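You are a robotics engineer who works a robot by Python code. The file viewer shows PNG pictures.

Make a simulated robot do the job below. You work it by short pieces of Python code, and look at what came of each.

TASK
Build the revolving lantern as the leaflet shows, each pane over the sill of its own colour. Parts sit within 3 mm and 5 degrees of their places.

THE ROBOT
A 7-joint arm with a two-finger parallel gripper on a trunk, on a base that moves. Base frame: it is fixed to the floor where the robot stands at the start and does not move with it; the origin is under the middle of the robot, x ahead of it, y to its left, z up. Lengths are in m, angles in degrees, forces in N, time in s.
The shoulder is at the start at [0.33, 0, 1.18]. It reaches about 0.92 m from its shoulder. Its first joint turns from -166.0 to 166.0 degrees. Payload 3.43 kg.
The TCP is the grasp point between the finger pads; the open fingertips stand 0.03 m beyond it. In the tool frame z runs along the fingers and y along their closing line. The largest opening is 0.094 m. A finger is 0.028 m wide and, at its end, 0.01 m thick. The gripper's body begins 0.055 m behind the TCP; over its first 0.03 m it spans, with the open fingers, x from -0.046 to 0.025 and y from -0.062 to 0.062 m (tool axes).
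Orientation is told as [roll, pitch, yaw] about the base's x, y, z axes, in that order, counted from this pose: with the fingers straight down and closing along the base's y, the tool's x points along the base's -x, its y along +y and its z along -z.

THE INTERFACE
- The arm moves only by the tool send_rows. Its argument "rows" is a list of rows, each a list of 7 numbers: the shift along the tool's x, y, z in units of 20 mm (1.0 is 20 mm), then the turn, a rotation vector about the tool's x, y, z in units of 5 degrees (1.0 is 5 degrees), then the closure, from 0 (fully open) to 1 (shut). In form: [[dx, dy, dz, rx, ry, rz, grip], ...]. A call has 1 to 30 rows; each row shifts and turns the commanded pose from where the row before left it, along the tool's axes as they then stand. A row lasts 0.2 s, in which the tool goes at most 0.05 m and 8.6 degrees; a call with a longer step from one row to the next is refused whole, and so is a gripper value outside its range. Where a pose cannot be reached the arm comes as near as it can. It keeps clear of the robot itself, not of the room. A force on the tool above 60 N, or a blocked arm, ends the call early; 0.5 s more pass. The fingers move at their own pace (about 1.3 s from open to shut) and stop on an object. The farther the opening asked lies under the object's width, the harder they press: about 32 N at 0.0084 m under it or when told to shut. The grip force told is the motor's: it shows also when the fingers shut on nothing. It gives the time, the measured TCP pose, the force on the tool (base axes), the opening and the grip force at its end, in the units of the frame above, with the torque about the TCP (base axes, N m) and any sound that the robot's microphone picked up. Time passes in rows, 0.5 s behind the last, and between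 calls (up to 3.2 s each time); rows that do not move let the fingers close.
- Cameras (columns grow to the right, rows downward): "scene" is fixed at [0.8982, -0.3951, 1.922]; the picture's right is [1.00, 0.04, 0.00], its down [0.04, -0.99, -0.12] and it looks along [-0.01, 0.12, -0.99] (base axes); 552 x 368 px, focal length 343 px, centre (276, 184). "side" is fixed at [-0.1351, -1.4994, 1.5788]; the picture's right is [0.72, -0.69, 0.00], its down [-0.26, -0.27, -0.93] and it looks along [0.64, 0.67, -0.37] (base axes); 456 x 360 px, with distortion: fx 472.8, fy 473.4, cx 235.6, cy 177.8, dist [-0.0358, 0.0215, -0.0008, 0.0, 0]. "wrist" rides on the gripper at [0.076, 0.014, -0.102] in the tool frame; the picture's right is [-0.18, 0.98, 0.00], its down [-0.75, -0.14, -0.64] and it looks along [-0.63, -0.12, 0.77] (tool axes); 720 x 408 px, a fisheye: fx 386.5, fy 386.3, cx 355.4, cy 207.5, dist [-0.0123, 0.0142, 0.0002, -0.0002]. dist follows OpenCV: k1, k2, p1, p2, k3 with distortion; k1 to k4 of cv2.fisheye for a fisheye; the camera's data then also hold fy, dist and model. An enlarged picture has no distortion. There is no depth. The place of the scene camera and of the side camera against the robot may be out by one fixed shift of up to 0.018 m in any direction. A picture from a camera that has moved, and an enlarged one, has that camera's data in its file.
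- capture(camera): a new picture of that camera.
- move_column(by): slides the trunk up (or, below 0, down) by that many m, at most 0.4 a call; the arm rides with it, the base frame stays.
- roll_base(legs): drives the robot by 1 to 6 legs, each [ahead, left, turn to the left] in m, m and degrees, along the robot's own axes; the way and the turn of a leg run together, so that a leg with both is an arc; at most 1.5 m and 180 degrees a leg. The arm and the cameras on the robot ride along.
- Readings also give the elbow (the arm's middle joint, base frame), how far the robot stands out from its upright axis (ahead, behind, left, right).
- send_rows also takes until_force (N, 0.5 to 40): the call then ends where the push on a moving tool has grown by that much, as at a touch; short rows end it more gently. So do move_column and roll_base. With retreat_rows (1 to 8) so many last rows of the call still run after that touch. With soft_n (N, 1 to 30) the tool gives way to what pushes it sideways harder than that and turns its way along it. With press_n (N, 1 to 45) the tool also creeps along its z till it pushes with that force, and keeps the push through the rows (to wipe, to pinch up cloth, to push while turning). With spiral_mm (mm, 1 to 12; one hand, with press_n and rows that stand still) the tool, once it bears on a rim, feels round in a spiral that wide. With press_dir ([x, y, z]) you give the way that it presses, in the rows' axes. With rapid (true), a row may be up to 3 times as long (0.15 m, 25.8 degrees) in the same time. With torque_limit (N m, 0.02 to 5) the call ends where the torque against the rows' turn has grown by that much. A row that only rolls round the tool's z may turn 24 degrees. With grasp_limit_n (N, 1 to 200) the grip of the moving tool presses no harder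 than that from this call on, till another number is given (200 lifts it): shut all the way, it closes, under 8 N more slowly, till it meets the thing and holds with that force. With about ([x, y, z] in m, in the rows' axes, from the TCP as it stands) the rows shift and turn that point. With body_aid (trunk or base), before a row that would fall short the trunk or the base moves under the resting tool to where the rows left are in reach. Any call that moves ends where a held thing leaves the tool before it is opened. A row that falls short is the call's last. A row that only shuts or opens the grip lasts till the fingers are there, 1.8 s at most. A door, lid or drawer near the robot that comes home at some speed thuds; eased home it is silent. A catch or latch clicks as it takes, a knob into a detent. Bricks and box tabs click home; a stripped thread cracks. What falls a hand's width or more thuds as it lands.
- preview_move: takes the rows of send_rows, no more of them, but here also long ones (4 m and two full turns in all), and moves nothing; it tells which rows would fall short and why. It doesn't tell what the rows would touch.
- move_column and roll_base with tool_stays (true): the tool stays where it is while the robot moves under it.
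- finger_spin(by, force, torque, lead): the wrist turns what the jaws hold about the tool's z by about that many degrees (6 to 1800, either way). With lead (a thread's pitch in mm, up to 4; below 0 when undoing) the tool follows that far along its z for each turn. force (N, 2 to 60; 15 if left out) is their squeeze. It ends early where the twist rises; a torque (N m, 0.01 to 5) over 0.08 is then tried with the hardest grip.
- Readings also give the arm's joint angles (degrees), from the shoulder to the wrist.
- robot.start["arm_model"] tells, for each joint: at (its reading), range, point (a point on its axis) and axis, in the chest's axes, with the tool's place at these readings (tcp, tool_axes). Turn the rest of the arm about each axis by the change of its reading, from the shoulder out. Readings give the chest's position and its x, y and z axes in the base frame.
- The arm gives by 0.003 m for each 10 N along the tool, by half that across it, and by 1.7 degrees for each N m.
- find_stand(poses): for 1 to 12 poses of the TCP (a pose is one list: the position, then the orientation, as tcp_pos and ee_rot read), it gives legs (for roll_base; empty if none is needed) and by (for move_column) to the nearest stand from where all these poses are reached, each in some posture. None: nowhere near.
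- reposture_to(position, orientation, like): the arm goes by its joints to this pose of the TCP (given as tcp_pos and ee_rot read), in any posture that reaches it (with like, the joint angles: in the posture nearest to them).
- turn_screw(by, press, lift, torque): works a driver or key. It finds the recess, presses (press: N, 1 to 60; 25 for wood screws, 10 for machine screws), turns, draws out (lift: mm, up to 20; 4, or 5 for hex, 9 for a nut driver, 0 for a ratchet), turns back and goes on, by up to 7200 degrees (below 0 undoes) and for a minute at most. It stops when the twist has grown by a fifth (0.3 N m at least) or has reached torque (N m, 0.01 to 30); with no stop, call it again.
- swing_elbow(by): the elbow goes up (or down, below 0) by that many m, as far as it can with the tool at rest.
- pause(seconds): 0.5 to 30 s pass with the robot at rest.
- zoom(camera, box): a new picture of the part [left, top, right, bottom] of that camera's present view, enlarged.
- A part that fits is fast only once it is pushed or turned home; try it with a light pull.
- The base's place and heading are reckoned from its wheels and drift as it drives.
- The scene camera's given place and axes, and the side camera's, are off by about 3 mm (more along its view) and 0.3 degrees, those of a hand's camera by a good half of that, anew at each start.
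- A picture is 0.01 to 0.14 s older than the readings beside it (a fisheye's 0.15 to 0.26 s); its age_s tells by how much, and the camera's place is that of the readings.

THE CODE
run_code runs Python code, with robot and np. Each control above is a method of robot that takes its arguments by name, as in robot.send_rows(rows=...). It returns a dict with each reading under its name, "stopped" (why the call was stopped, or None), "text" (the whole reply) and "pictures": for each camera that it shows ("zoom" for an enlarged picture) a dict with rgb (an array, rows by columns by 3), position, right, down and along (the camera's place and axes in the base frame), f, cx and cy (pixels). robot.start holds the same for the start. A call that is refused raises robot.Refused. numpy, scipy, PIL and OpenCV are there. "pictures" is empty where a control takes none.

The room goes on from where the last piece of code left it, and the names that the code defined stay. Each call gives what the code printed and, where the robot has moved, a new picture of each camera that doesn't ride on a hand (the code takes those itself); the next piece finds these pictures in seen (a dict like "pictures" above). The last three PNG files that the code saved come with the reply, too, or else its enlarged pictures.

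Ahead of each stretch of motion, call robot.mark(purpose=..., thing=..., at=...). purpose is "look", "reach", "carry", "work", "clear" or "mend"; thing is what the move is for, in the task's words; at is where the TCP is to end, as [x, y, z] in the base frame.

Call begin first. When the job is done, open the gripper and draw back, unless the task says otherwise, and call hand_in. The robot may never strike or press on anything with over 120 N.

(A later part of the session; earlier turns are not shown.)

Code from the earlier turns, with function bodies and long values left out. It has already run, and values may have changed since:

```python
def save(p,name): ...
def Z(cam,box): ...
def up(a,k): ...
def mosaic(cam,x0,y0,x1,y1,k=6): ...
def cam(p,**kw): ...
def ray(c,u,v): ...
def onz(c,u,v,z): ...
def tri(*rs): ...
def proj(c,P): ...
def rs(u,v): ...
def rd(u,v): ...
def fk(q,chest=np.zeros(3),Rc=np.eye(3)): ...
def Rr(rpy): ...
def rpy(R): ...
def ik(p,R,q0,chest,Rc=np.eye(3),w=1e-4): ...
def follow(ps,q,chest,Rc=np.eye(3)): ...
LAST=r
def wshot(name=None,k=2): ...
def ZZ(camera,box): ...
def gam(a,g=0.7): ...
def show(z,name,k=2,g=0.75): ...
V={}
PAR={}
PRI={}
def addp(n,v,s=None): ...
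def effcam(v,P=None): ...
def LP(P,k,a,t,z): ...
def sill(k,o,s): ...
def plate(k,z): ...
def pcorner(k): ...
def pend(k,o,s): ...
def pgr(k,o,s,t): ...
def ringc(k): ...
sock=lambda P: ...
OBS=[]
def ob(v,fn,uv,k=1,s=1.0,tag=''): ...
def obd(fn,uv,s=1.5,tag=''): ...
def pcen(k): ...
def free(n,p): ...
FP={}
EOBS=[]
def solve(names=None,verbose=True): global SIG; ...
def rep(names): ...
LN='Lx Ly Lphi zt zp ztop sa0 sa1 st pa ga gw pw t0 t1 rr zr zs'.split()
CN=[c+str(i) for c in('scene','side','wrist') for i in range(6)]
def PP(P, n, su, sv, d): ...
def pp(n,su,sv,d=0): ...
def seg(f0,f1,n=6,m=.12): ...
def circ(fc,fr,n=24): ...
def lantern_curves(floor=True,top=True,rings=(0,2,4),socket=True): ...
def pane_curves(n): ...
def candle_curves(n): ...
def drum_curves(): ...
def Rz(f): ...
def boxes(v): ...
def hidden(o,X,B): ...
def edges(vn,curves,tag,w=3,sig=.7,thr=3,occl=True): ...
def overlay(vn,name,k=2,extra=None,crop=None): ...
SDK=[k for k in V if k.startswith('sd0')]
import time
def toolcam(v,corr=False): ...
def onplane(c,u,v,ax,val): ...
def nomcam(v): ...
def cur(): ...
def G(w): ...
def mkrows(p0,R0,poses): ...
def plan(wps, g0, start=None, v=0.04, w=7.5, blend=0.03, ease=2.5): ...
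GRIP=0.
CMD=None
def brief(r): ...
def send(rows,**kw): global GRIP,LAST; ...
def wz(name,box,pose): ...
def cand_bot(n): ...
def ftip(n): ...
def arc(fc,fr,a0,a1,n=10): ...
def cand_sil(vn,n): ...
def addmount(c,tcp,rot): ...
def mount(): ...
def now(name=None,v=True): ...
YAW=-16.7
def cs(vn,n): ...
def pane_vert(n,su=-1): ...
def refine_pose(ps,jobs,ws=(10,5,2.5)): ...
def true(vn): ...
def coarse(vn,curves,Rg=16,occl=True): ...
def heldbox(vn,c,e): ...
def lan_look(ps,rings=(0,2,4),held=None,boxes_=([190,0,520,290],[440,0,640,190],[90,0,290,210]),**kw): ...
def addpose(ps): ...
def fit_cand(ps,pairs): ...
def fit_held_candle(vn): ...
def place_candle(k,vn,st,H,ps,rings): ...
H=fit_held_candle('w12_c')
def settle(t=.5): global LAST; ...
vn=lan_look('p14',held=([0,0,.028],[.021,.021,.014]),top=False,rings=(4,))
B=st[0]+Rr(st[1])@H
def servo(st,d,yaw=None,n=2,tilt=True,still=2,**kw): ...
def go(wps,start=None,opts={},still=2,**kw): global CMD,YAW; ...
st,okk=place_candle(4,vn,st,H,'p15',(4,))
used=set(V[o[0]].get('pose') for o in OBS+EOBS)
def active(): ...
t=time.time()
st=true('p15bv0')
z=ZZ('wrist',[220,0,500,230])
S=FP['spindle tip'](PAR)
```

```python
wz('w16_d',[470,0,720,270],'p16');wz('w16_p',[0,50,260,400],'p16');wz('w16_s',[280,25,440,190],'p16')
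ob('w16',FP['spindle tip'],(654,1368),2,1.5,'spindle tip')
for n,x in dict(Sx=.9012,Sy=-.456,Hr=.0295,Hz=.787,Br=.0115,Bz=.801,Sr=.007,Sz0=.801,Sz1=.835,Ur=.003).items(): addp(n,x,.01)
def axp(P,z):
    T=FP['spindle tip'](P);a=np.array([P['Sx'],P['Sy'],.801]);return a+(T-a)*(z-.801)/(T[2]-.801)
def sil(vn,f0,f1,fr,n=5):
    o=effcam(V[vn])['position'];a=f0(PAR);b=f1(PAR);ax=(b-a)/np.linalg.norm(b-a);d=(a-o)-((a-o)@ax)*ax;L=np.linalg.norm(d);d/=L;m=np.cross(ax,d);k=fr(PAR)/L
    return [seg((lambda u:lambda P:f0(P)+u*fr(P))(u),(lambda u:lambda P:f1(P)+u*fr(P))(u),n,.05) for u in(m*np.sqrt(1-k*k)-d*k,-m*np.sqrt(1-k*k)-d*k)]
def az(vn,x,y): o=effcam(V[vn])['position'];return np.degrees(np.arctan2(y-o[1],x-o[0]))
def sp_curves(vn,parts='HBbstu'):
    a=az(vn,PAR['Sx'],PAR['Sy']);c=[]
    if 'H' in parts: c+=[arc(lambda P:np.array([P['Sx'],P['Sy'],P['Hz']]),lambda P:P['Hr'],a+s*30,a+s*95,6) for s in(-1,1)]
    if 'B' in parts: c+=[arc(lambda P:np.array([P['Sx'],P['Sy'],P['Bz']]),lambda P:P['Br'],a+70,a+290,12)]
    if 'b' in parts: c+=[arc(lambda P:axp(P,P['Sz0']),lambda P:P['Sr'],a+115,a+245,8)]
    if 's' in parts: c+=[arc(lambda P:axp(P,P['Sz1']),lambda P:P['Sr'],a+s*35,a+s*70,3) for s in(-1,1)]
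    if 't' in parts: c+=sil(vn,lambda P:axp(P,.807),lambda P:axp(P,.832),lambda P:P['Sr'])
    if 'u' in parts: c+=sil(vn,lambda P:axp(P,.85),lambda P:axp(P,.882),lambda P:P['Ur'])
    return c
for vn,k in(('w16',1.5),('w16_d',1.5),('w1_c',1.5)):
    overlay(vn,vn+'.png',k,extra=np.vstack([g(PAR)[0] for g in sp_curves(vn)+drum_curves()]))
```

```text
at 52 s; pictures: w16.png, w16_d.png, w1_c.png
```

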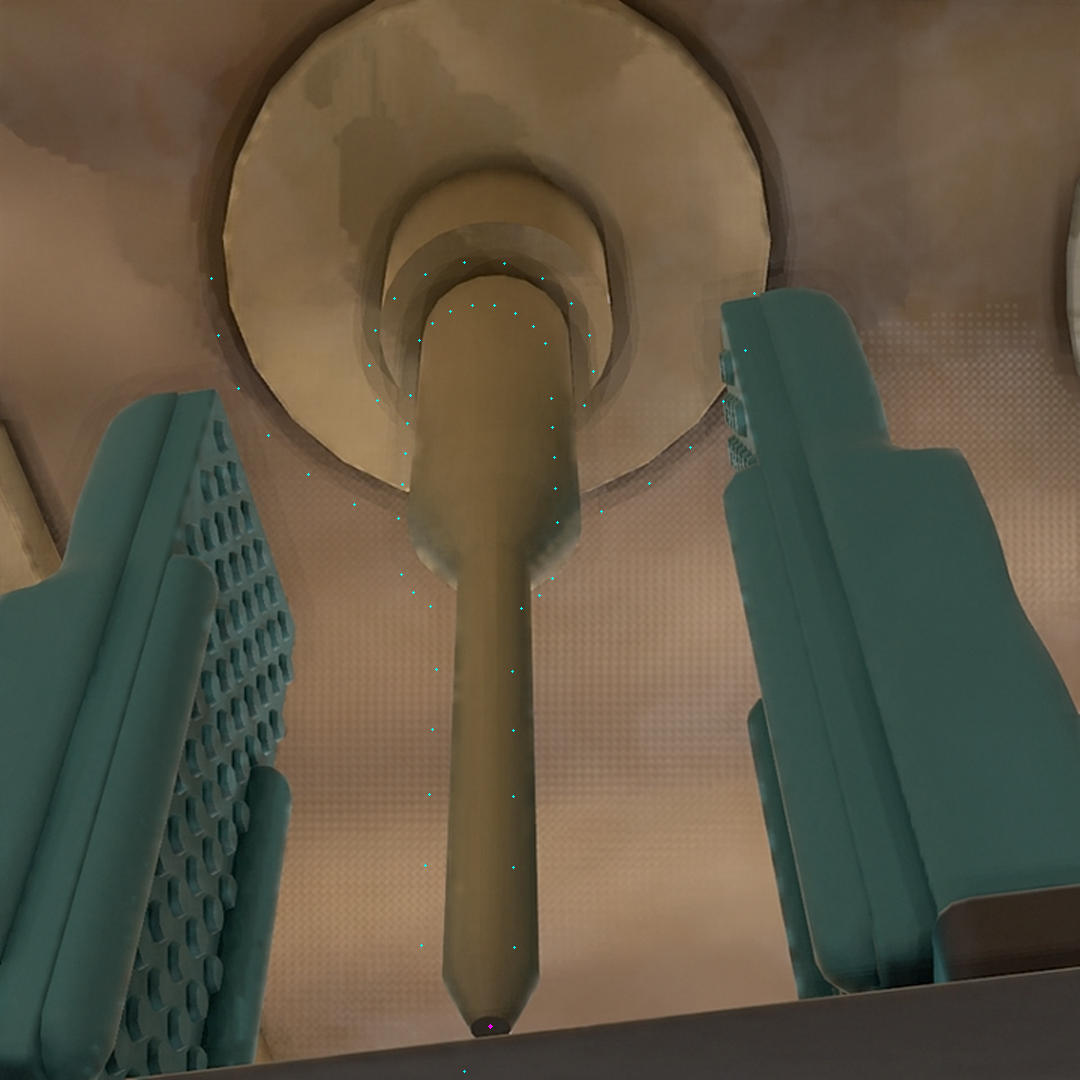

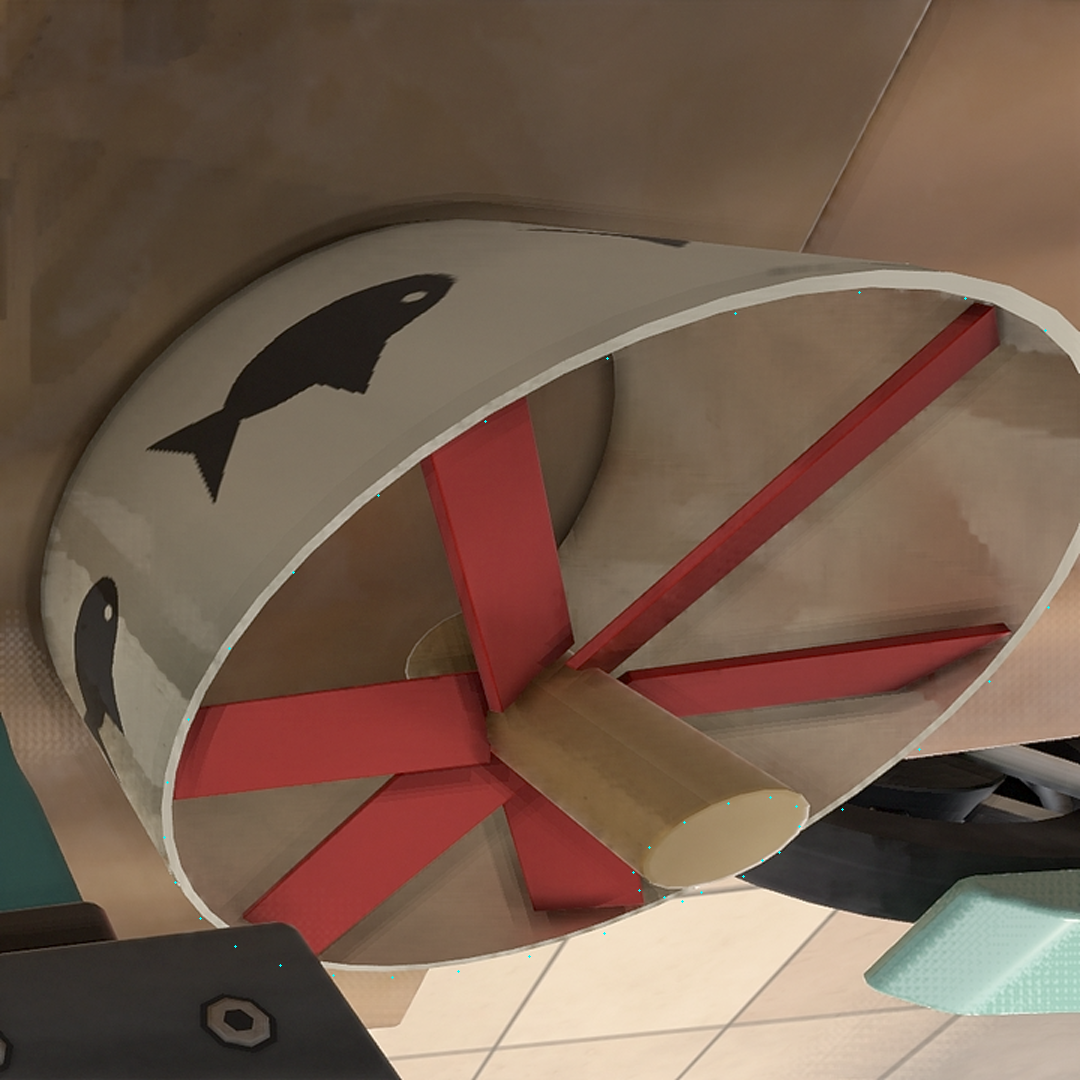

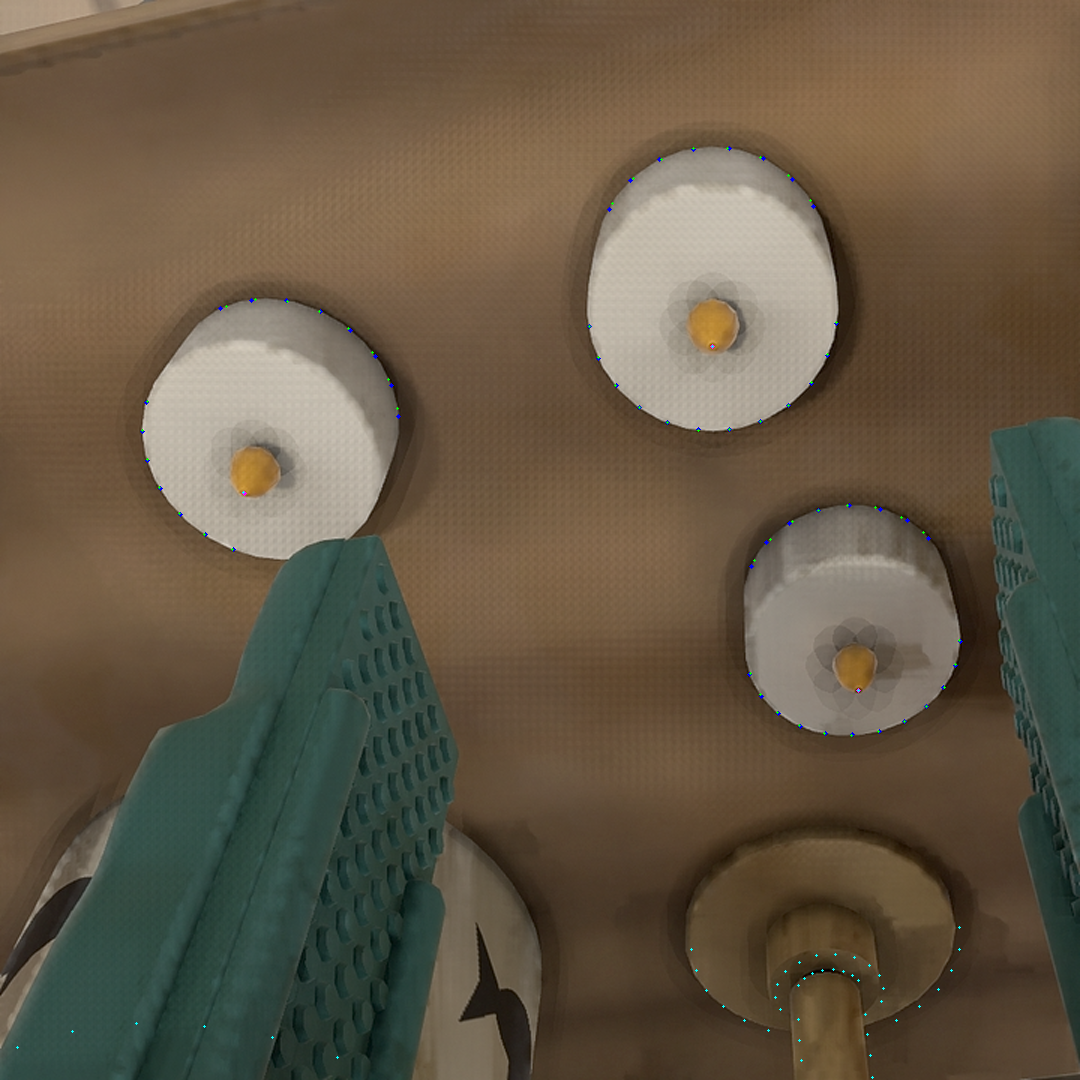

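```python
bossc=lambda P:np.array([P['Sx'],P['Sy'],P['Bz']]);discc=lambda P:np.array([P['Sx'],P['Sy'],P['Hz']]);knobc=lambda P:np.array([P['Dx'],P['Dy'],P['Kz']])
ob('w16',bossc,(496,333),1.5,3,'tmp');ob('w16',discc,(497,232),1.5,3,'tmp');ob('w16',lambda P:axp(P,P['Sz0']),(497,345),1.5,3,'tmp');ob('w16',lambda P:axp(P,P['Sz1']),(495,520),1.5,3,'tmp')
ob('w1_c',bossc,(823,987),1.5,3,'tmp');ob('w1_c',discc,(821,935),1.5,3,'tmp');ob('w16_d',knobc,(728,839),1.5,1.5,'knob');ob('w11_d',knobc,(832,862),1.5,1.5,'knob');ob('sc0',discc,(444.5,968),1,1,'disc')
SN='Sx Sy Hr Hz Br Bz Sr Sz0 Sz1 Ur'.split()+[f'spindle tip_{i}' for i in range(3)];DN='Dx Dy DR Dz Kr Kz'.split()
def ppar(*pss): return [f'{ps}_{i}' for ps in pss for i in range(6)]
def solve_sub(names,views=None,verbose=True):
    kO,kE=OBS[:],EOBS[:]
    if views is not None: OBS[:]=[o for o in OBS if o[0] in views];EOBS[:]=[o for o in EOBS if o[0] in views]
    try: solve(names,verbose)
    finally: OBS[:],EOBS[:]=kO,kE
vs=['w16','w16_d','w16_p','w16_s','w1_c','w11_d','w11_c','sc0','w0_rack','w0_drum']+SDK
solve_sub(SN+DN+ppar('p16','p11'),vs)
OBS[:]=[o for o in OBS if o[4]!='tmp']
for w_ in(7,4,2.5):
    edges('w16',sp_curves('w16'),'S',w=w_,sig=1,occl=False,thr=1.5);edges('w1_c',sp_curves('w1_c','HBbt'),'S',w=w_*.7,sig=1,occl=False,thr=1.5)
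    edges('sd0_11',sp_curves('sd0_11','u')+sil('sd0_11',lambda P:axp(P,.82),lambda P:axp(P,.832),lambda P:P['Sr']),'S',w=3,sig=1,occl=False)
    edges('w0_rack',sp_curves('w0_rack','tu'),'S',w=3,sig=1,occl=False)
    for vn in('w16_d','w11_d'): edges(vn,drum_curves()[1:],'D',w=w_,sig=1.5)
    solve_sub(SN+DN+ppar('p16','p11'),vs)
rep(SN+DN);print([PAR[n] for n in ppar('p16')]);st=true('w16');print(st)
for z_ in(.801,.82,.89): print(Rr(st[1]).T@(axp(PAR,z_)-st[0]))
overlay('w16','a.png',1.5);overlay('w16_p','b.png',1.5,extra=np.vstack([g(PAR)[0] for n in('R1','Y2','R3') for g in pane_curves(n)+pane_vert(n,1)]))
```

```text
rms 0.5224376010984969
rms 0.6918315473156013
rms 0.5815732330559035
rms 0.5583178613927671
{'Sx': ((0.902), (0.0001)), 'Sy': ((-0.4576), (0.0001)), 'Hr': ((0.0303), (0.0001)), 'Hz': ((0.7795), (0.0004)), 'Br': ((0.0119), (0.0001)), 'Bz': ((0.8002), (0.0002)), 'Sr': ((0.0074), (0.0)), 'Sz0': ((0.8026), (0.0002)), 'Sz1': ((0.8331), (0.0003)), 'Ur': ((0.003), (0.0)), 'spindle tip_0': ((0.9014), (0.0002)), 'spindle tip_1': ((-0.4573), (0.0002)), 'spindle tip_2': ((0.8892), (0.0003)), 'Dx': ((0.856), (0.0001)), 'Dy': ((-0.5664), (0.0001)), 'DR': ((0.0542), (0.0001)), 'Dz': ((0.8502), (0.0001)), 'Kr': ((0.0079), (0.0001)), 'Kz': ((0.8755), (0.0002))}
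[np.float64(-0.000646746243490795), np.float64(0.0012046769559834677), np.float64(0.0007991646934318418), np.float64(-0.002440100401296212), np.float64(0.0017364292741613697), np.float64(-0.0013211676727473798)]
(array([ 0.8986, -0.455 ,  0.8517]), array([  -0.2248,    0.0055, -196.7644]))
[0.0039 0.0017 0.0506]
[0.0038 0.0016 0.0316]
[ 0.0034  0.0013 -0.0383]
at 52 s; pictures: a.png, b.png
```

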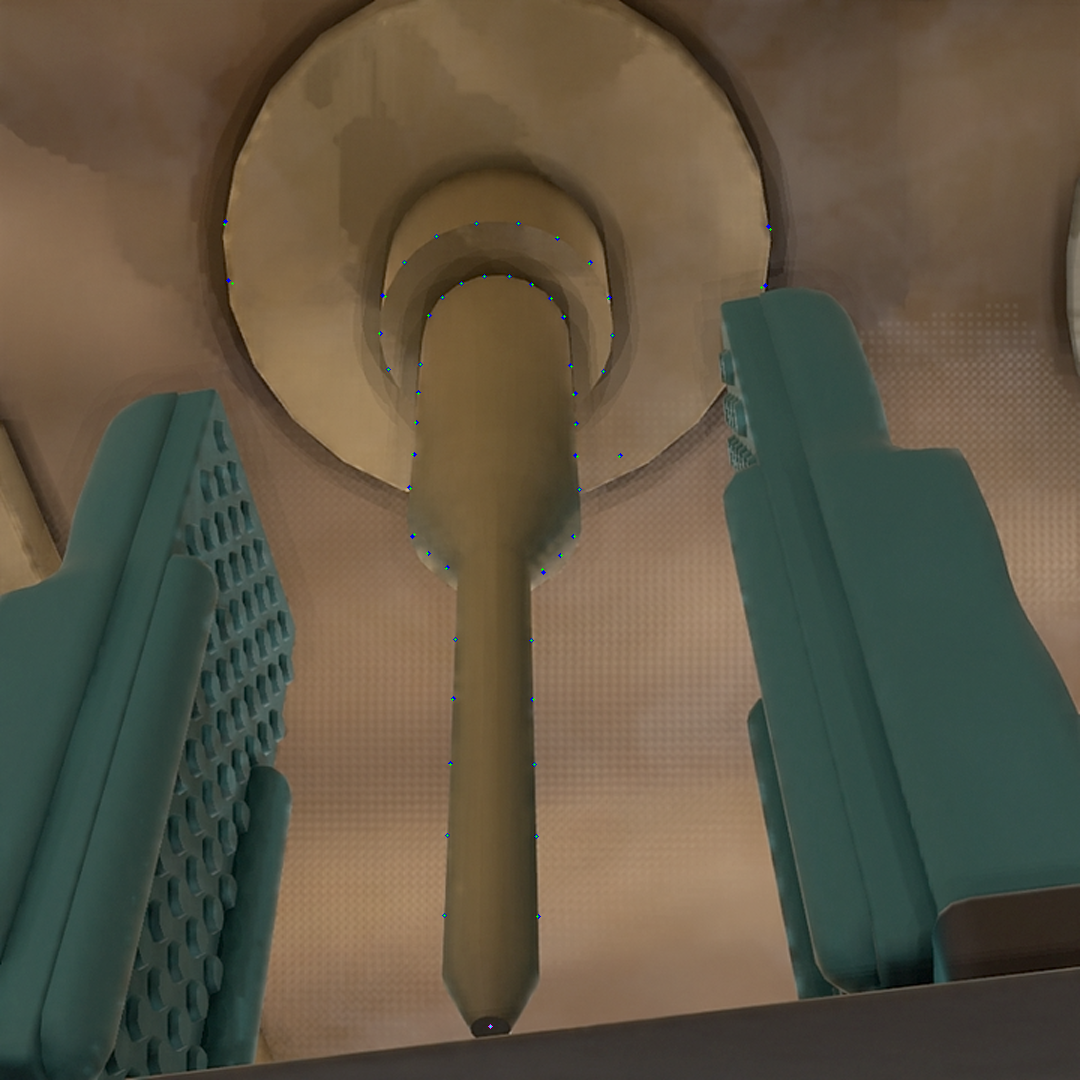

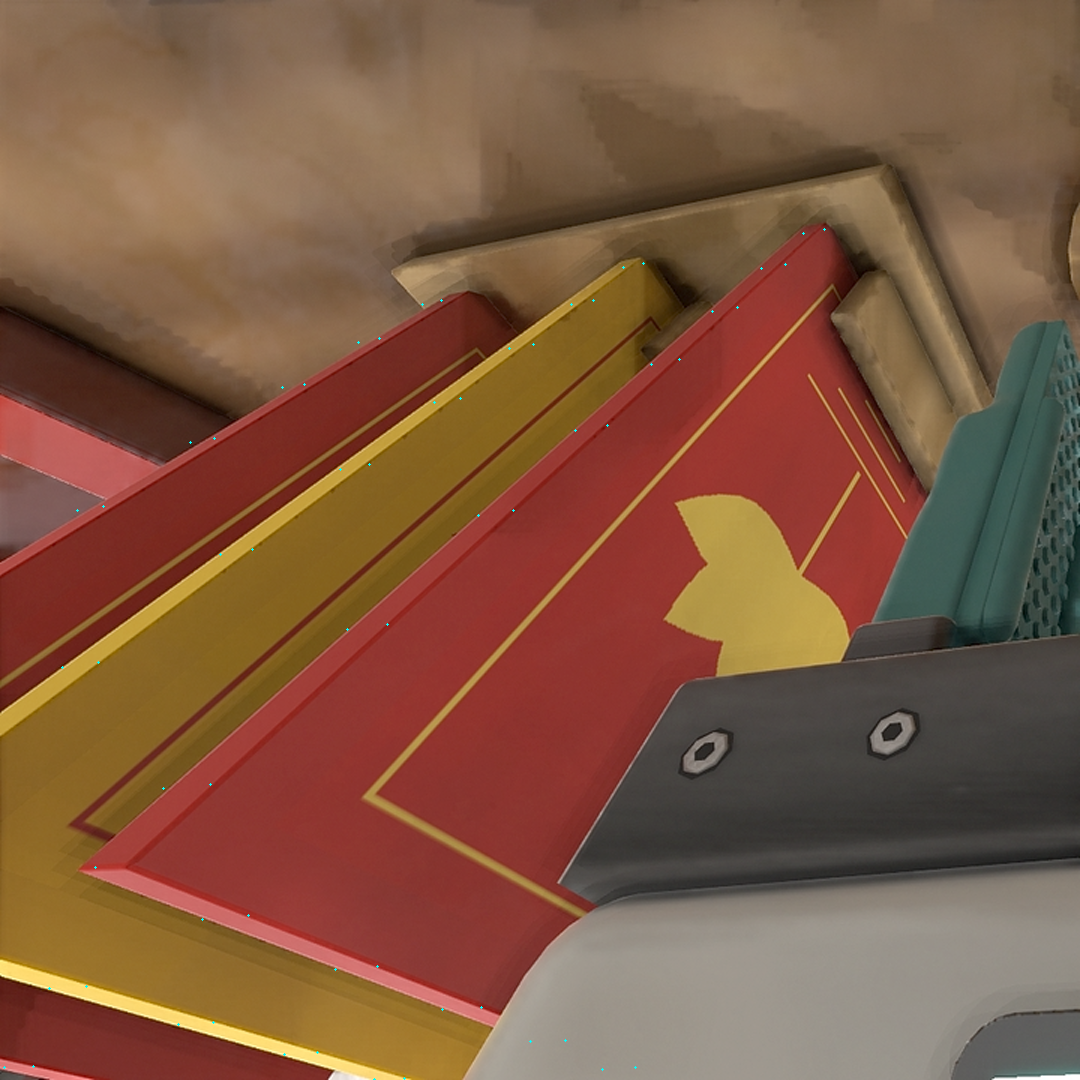

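```python
PAR['Sz1']=.835
OBS[:]=[o for o in OBS if o[4]!='disc']
for n,a,uv in[('R3',(1,1,0),(80,869)),('R3',(1,-1,0),(129,866)),('R3',(1,1,1),(808,226)),('R3',(1,-1,1),(826,224)),('Y2',(1,1,1),(624,261)),('Y2',(1,-1,1),(643,258)),('R1',(1,-1,1),(470,291))]: ob('w16_p',pp(n,*a),uv,1.5,1.5,n)
PP_=[n+s for n in('R1','Y2','R3') for s in 'xyfl']
for w_ in(5,3):
    edges('w16',sp_curves('w16','Bbstu'),'S',w=w_,sig=1,occl=False,thr=1.5);edges('w1_c',sp_curves('w1_c','Bbt'),'S',w=w_*.7,sig=1,occl=False,thr=1.5)
    edges('w16_d',drum_curves()[1:]+[circ(lambda P:np.array([P['Dx'],P['Dy'],P['Dz']]),lambda P:P['DR']+.0005,30)],'D',w=w_,sig=2)
    solve_sub(SN+DN+PP_+ppar('p16','p11'),vs)
rep(SN+DN+PP_);print(np.array([PAR[n] for n in ppar('p16')]));st=true('w16');print(st)
for z_ in(.801,.82,.89): print(Rr(st[1]).T@(axp(PAR,z_)-st[0]))
overlay('w16','a.png',1.5)
```

```text
rms 0.5733095999221739
rms 0.5339782390720862
{'Sx': ((0.9018), (0.0001)), 'Sy': ((-0.4574), (0.0001)), 'Hr': ((0.0295), (0.01)), 'Hz': ((0.787), (0.01)), 'Br': ((0.012), (0.0001)), 'Bz': ((0.7986), (0.0002)), 'Sr': ((0.0075), (0.0)), 'Sz0': ((0.8012), (0.0002)), 'Sz1': ((0.8342), (0.0002)), 'Ur': ((0.003), (0.0)), 'spindle tip_0': ((0.9015), (0.0001)), 'spindle tip_1': ((-0.4572), (0.0001)), 'spindle tip_2': ((0.8891), (0.0002)), 'Dx': ((0.856), (0.0001)), 'Dy': ((-0.5665), (0.0001)), 'DR': ((0.0542), (0.0001)), 'Dz': ((0.8502), (0.0001)), 'Kr': ((0.008), (0.0001)), 'Kz': ((0.8756), (0.0001)), 'R1x': ((0.9349), (0.0002)), 'R1y': ((-0.2955), (0.0001)), 'R1f': ((-0.2986), (0.0039)), 'R1l': ((-0.0326), (0.0027)), 'Y2x': ((0.9216), (0.0002)), 'Y2y': ((-0.3385), (0.0001)), 'Y2f': ((-0.2971), (0.0036)), 'Y2l': ((-0.0283), (0.0035)), 'R3x': ((0.9113), (0.0001)), 'R3y': ((-0.373), (0.0001)), 'R3f': ((-0.3), (0.0028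)), 'R3l': ((0.0362), (0.003))}
[-0.0006  0.0012  0.0004 -0.      0.0007  0.0007]
(array([ 0.8991, -0.4551,  0.8518]), array([  -0.1697,    0.1344, -196.893 ]))
[0.0031 0.0016 0.0508]
[0.0031 0.0015 0.0318]
[ 0.003   0.0012 -0.0382]
at 52 s; pictures: a.png
```

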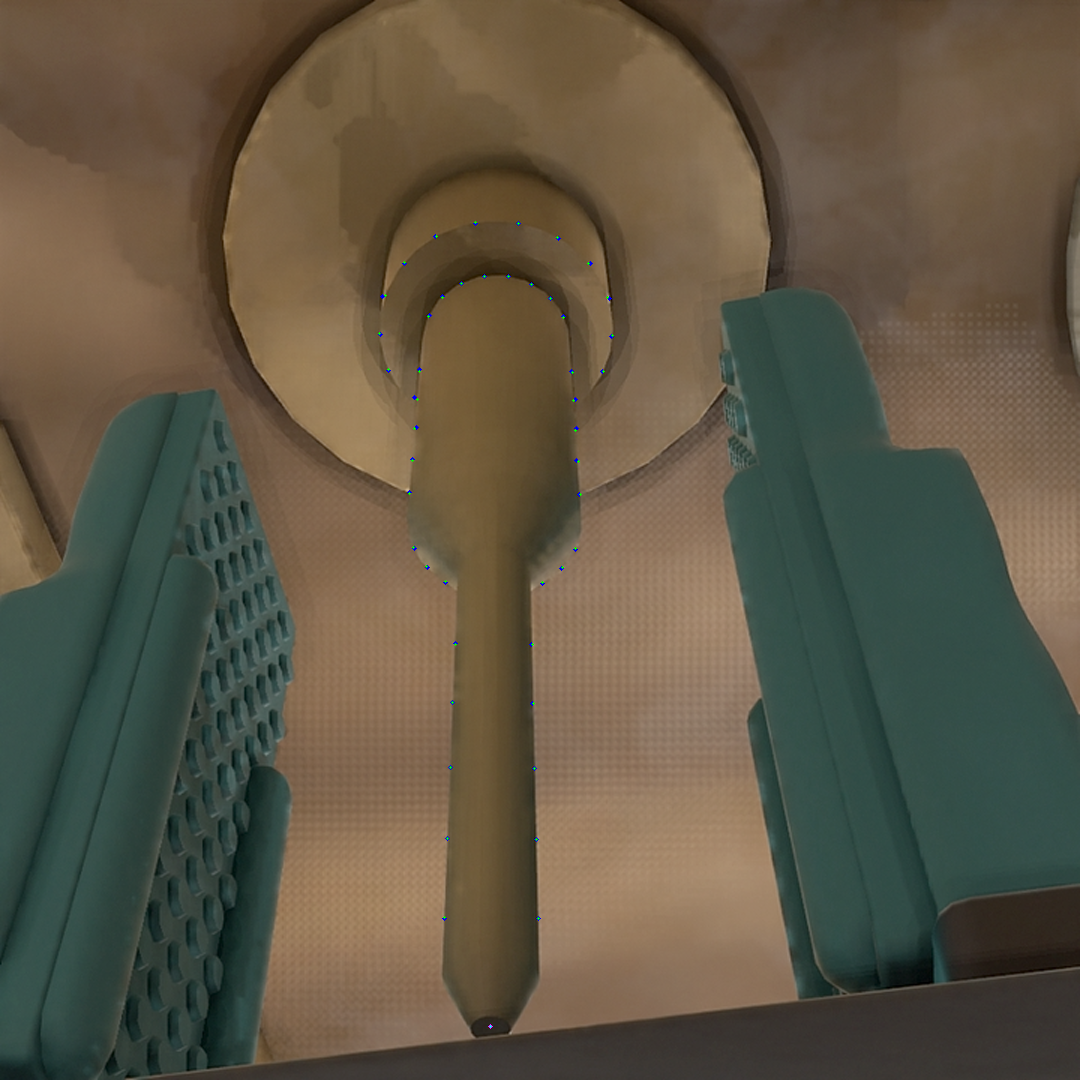

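```python
R_=Rr(st[1]);d=R_@np.array([.003,.0009,0])+[0,0,.846-st[0][2]]
e1=np.array([0,0,-196.7]);send(mkrows(st[0],R_,[(st[0]+d,Rr(e1),GRIP)])+[[0,0,0,0,0,0,G(.005)]]);st=(st[0]+d,e1);now()
def tview(vn):
    v=V[vn];mp,mR=mount();c=dict(v['cam']);c['position']=mp;c['right'],c['down'],c['along']=mR.T
    V['T']=dict(cam=c,rgb=v['rgb'],camera='wrist')
wz('w17',[290,60,430,290],'p17');show(V['w17'],'b.png',1.5)
T=sock(PAR);tg=np.array([T[0],T[1],T[2]+.010+.063])-Rr([0,0,-196.7])@[0,.0006,0];print(tg)
robot.mark(purpose='carry',thing='spindle',at=[tg[0],tg[1],.861])
g=GRIP
go([(st[0][0],st[0][1],1.04,-196.7,g),(tg[0],tg[1],1.05,-196.7,g),(*tg,-196.7,g)],start=st,blend=[.04,.03],ease=3)
now('w.png');wz('w18',[270,20,450,290],'p18');show(V['w18'],'a.png',2)
```

```text
tcp [0.9026, -0.4595, 0.8448] [0.0, -0.3, 163.5] F [0.6, -0.6, -0.3] M [0.04, -0.01, -0.01] w 0.0135 27.6 q [79.3, 83.5, -104.7, 102.2, -99.5, 77.4, 41.1] elb [0.6252, -0.6173, 1.1281] ch [0.521, -0.2642, 1.1808] stop: None
   ["joints allow a turn about the tool's z of: [140.0, -210.0]"]
by cam [ 0.9028 -0.4587  0.8453] [   0.01   -0.37 -196.42] read [0.9026, -0.4595, 0.8448] [0.0, -0.3, 163.5]
[ 0.9791 -0.0878  0.8883]
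tcp [0.9787, -0.0877, 0.8862] [0.0, -0.2, 163.5] F [-0.2, -0.1, -0.7] M [-0.01, -0.01, 0.04] w 0.0135 27.2 q [25.6, 89.7, -103.8, 91.3, -90.5, 76.3, 82.1] elb [0.8714, -0.3925, 1.1714] ch [0.522, -0.2627, 1.1795] stop: None
   ['mean force: [0.56, 0.2, -0.08]', "joints allow a turn about the tool's z of: [90.0, -250.0]"]
   aim [   0.9791   -0.0878    0.8883    0.        0.     -196.7   ] 23 rows
by cam [ 0.9786 -0.088   0.8858] [   0.06   -0.16 -196.35] read [0.9787, -0.0877, 0.8862] [0.0, -0.2, 163.5]
at 58 s; pictures: scene, side, b.png, w.png, a.png
```

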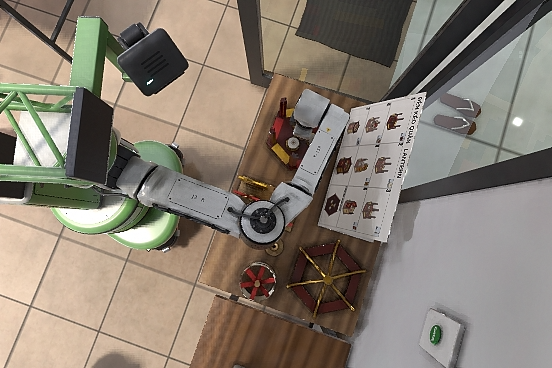

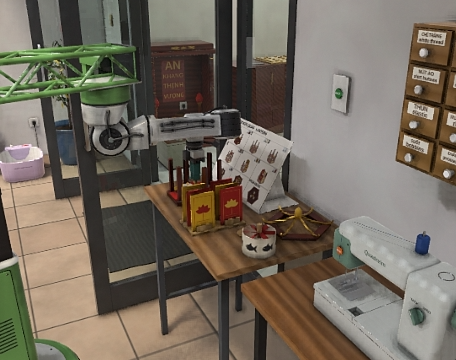

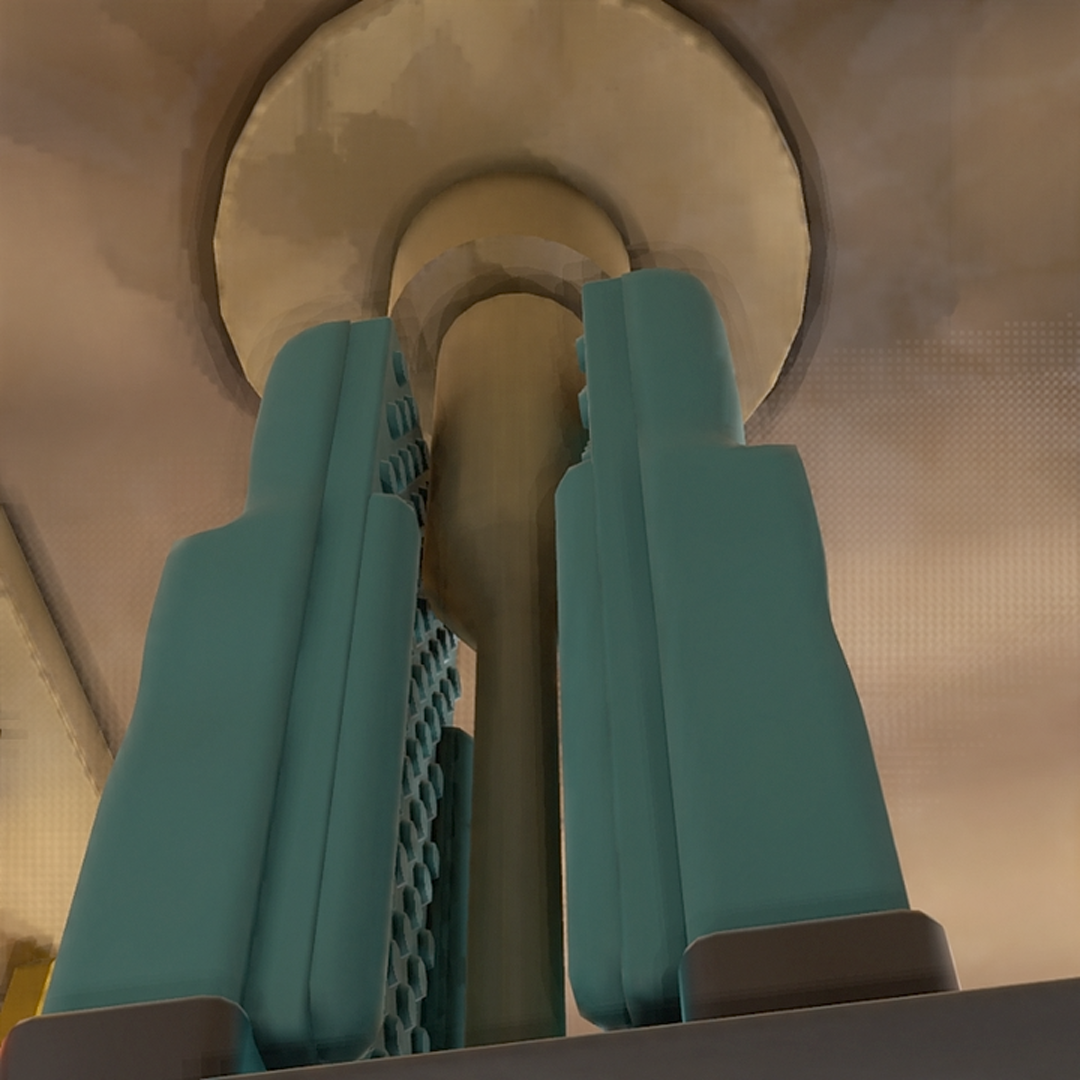

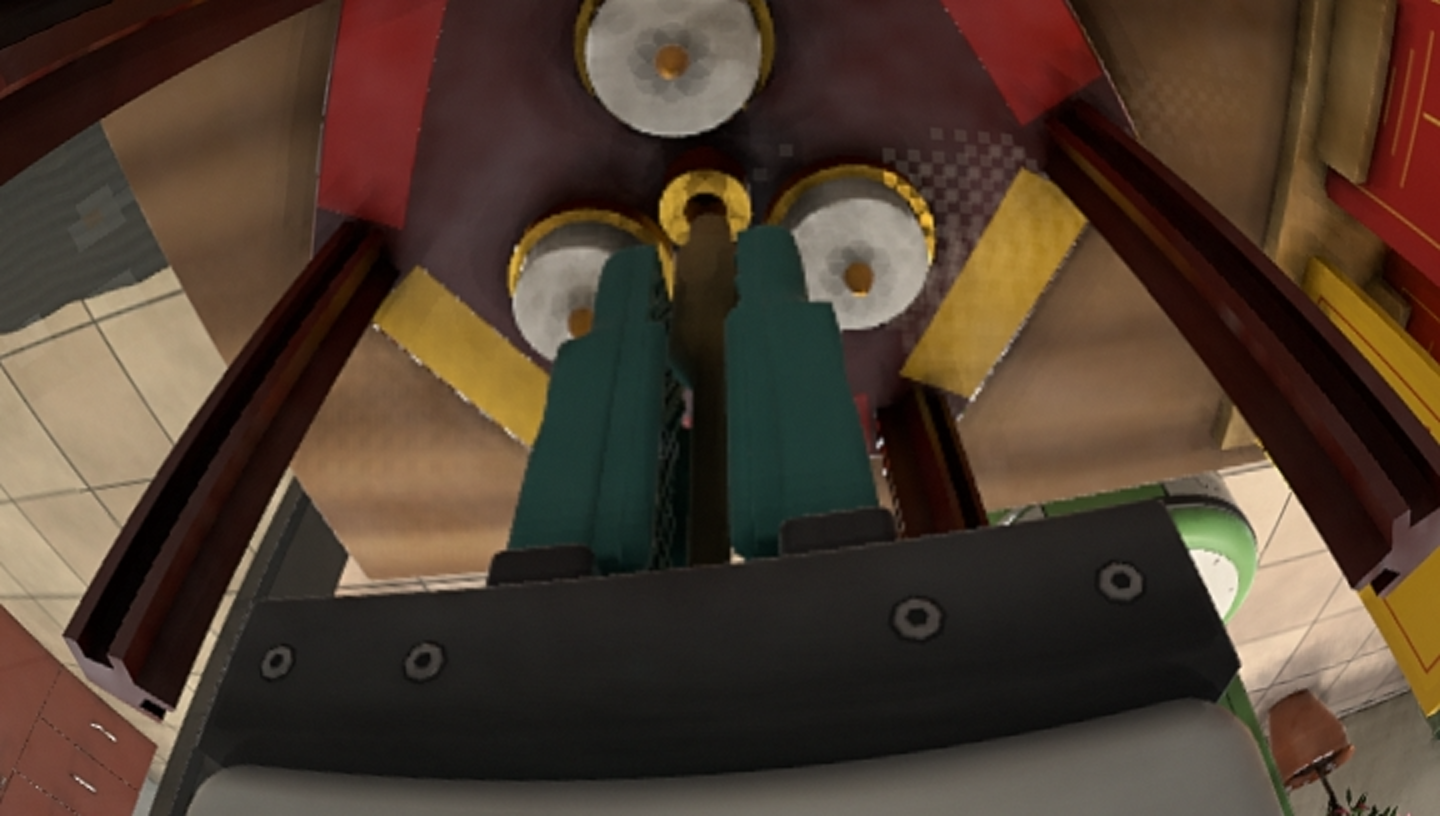

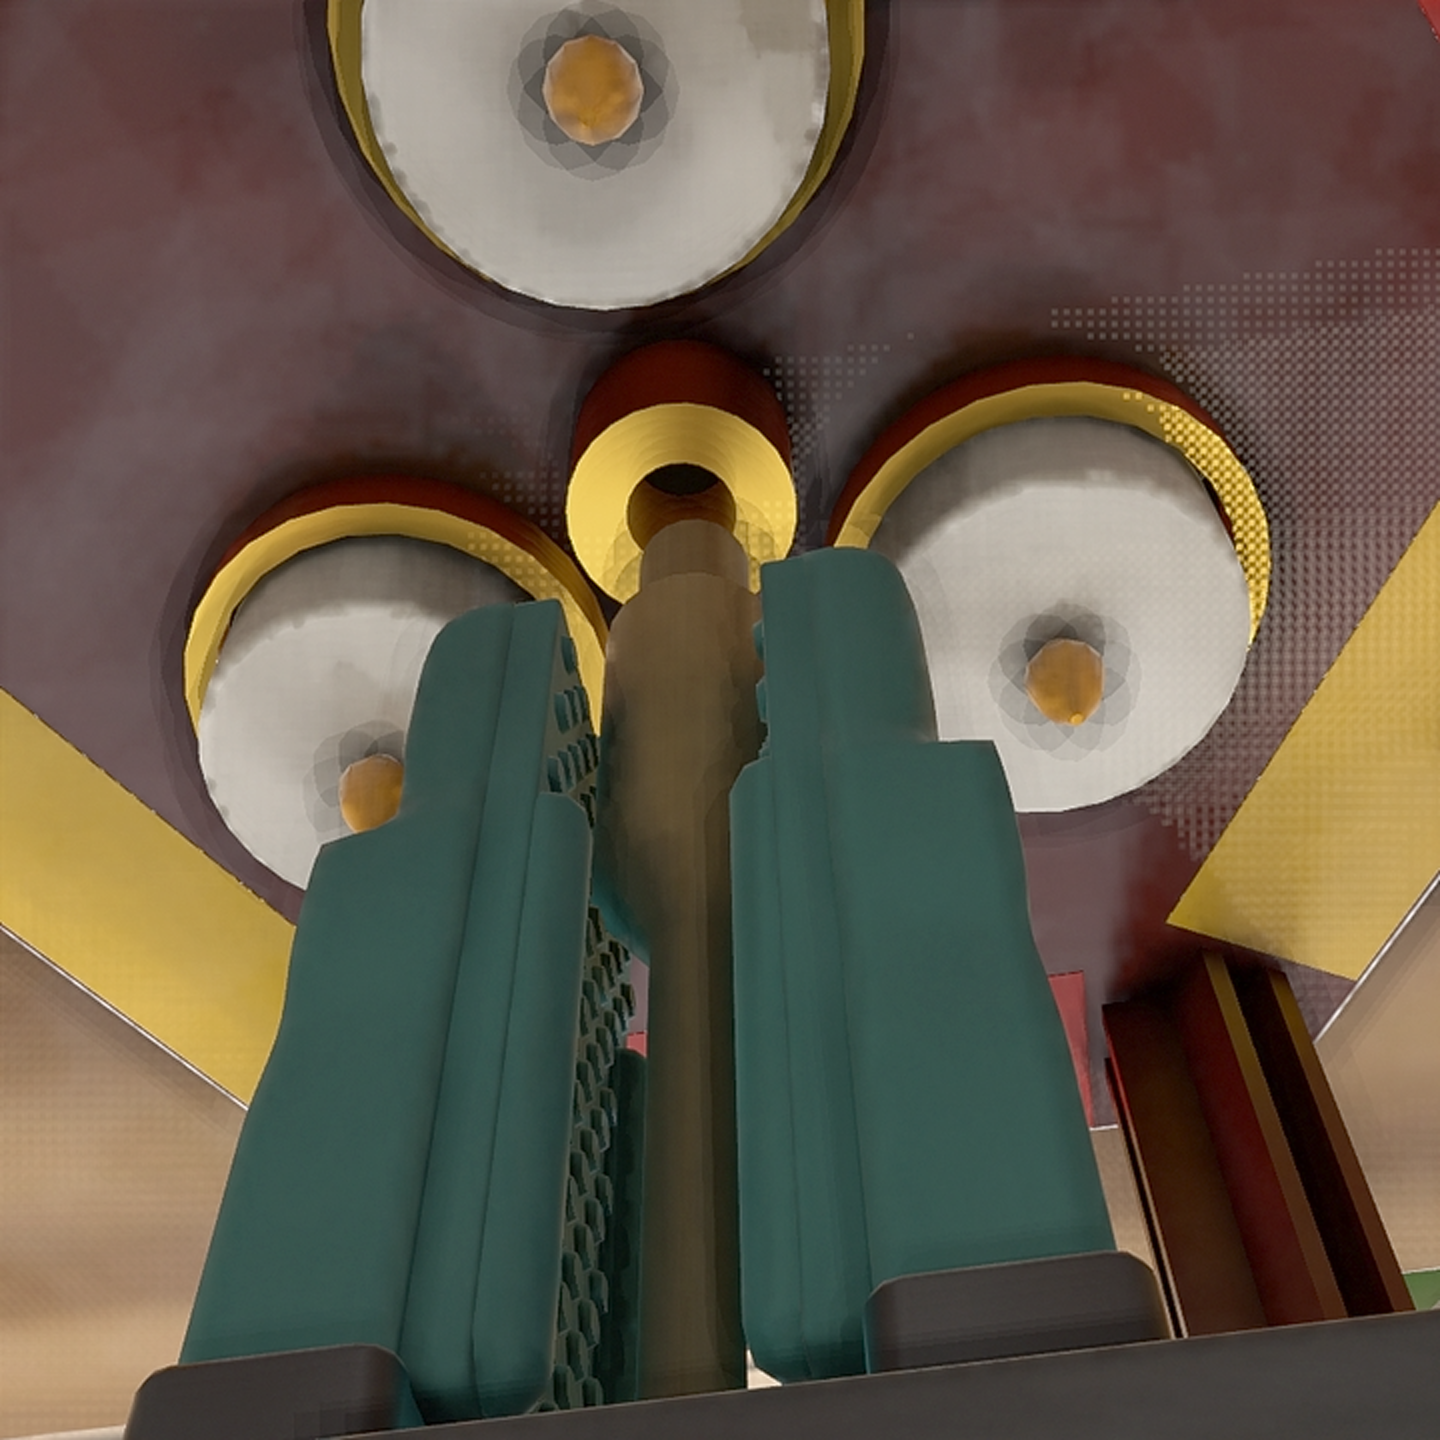

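```python
PAR['Hz']=.786;PAR['Hr']=.0292
def disc(vn,a0,a1,n=8): a=az(vn,PAR['Sx'],PAR['Sy']);return [arc(discc,lambda P:P['Hr'],a+s*a0,a+s*a1,n) for s in(-1,1)]
addp('Hdx',0,.0005);addp('Hdy',0,.0005)
discc=lambda P:np.array([P['Sx']+P['Hdx'],P['Sy']+P['Hdy'],P['Hz']])
for w_ in(7,4,3):
    edges('w16',disc('w16',22,100,12),'Hd',w=w_,sig=1.5,thr=5);edges('w1_c',disc('w1_c',25,100),'Hd',w=w_,sig=1.5,thr=5,occl=False);edges('sc0',disc('sc0',0,170,12),'Hd',w=4,sig=1.5)
    solve_sub(['Hr','Hz','Hdx','Hdy'],['w16','w1_c','sc0'])
rep(['Hr','Hz','Hdx','Hdy'])
cv17=lambda:disc('w17',66,105,8)
coarse('w17',cv17()+sp_curves('w17','Bb'),occl=False)
a17=az('w17',PAR['Sx'],PAR['Sy'])
refine_pose('p17',[('w17',cv17,'Hd',dict(sig=1.5,occl=False,thr=5)),('w17',[arc(bossc,lambda P:P['Br'],a17+130,a17+255,10),arc(lambda P:axp(P,P['Sz0']),lambda P:P['Sr'],a17+125,a17+235,8)],'S',dict(sig=1,occl=False,thr=1.5))],ws=(7,4,3))
p,e=true('w17');print(p,e)
for z_ in(.785,PAR['Sz0'],.82,.889): print(Rr(e).T@(axp(PAR,z_)-p))
overlay('w17','a.png',1.5);overlay('w16','b.png',1.5)
vn=lan_look('p18',held=([0,0,.02],[.012,.012,.045]),rings=(),boxes_=([160,0,560,280],[440,0,720,320],[0,0,290,380],[300,60,410,170]));print(true(vn))
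overlay(vn,'c.png',1.5)
```

```text
rms 0.47377265032312244
rms 0.4722878925317689
rms 0.4722700708465663
{'Hr': ((0.0298), (0.0001)), 'Hz': ((0.784), (0.0003)), 'Hdx': ((-0.0), (0.0001)), 'Hdy': ((-0.0), (0.0001))}
coarse (6, -6) 36
rms 0.9094284425091659
p17 [-0.0013  0.0007  0.0003 -0.0004  0.0017  0.002 ]
[ 0.9027 -0.4574  0.8456] [   0.1432   -0.4232 -196.4478]
[-0.0003  0.0001  0.0606]
[-0.0005  0.0002  0.0444]
[-0.0007  0.0002  0.0256]
[-0.0014  0.0003 -0.0434]
coarse (-2, 2) 33
rms 0.46795475258081703
p18 [ 0.0005 -0.0005 -0.0006 -0.0008 -0.0001  0.0018]
(array([ 0.9789, -0.0888,  0.8861]), array([   0.1174,   -0.222 , -196.4308]))
at 58 s; pictures: a.png, b.png, c.png
```

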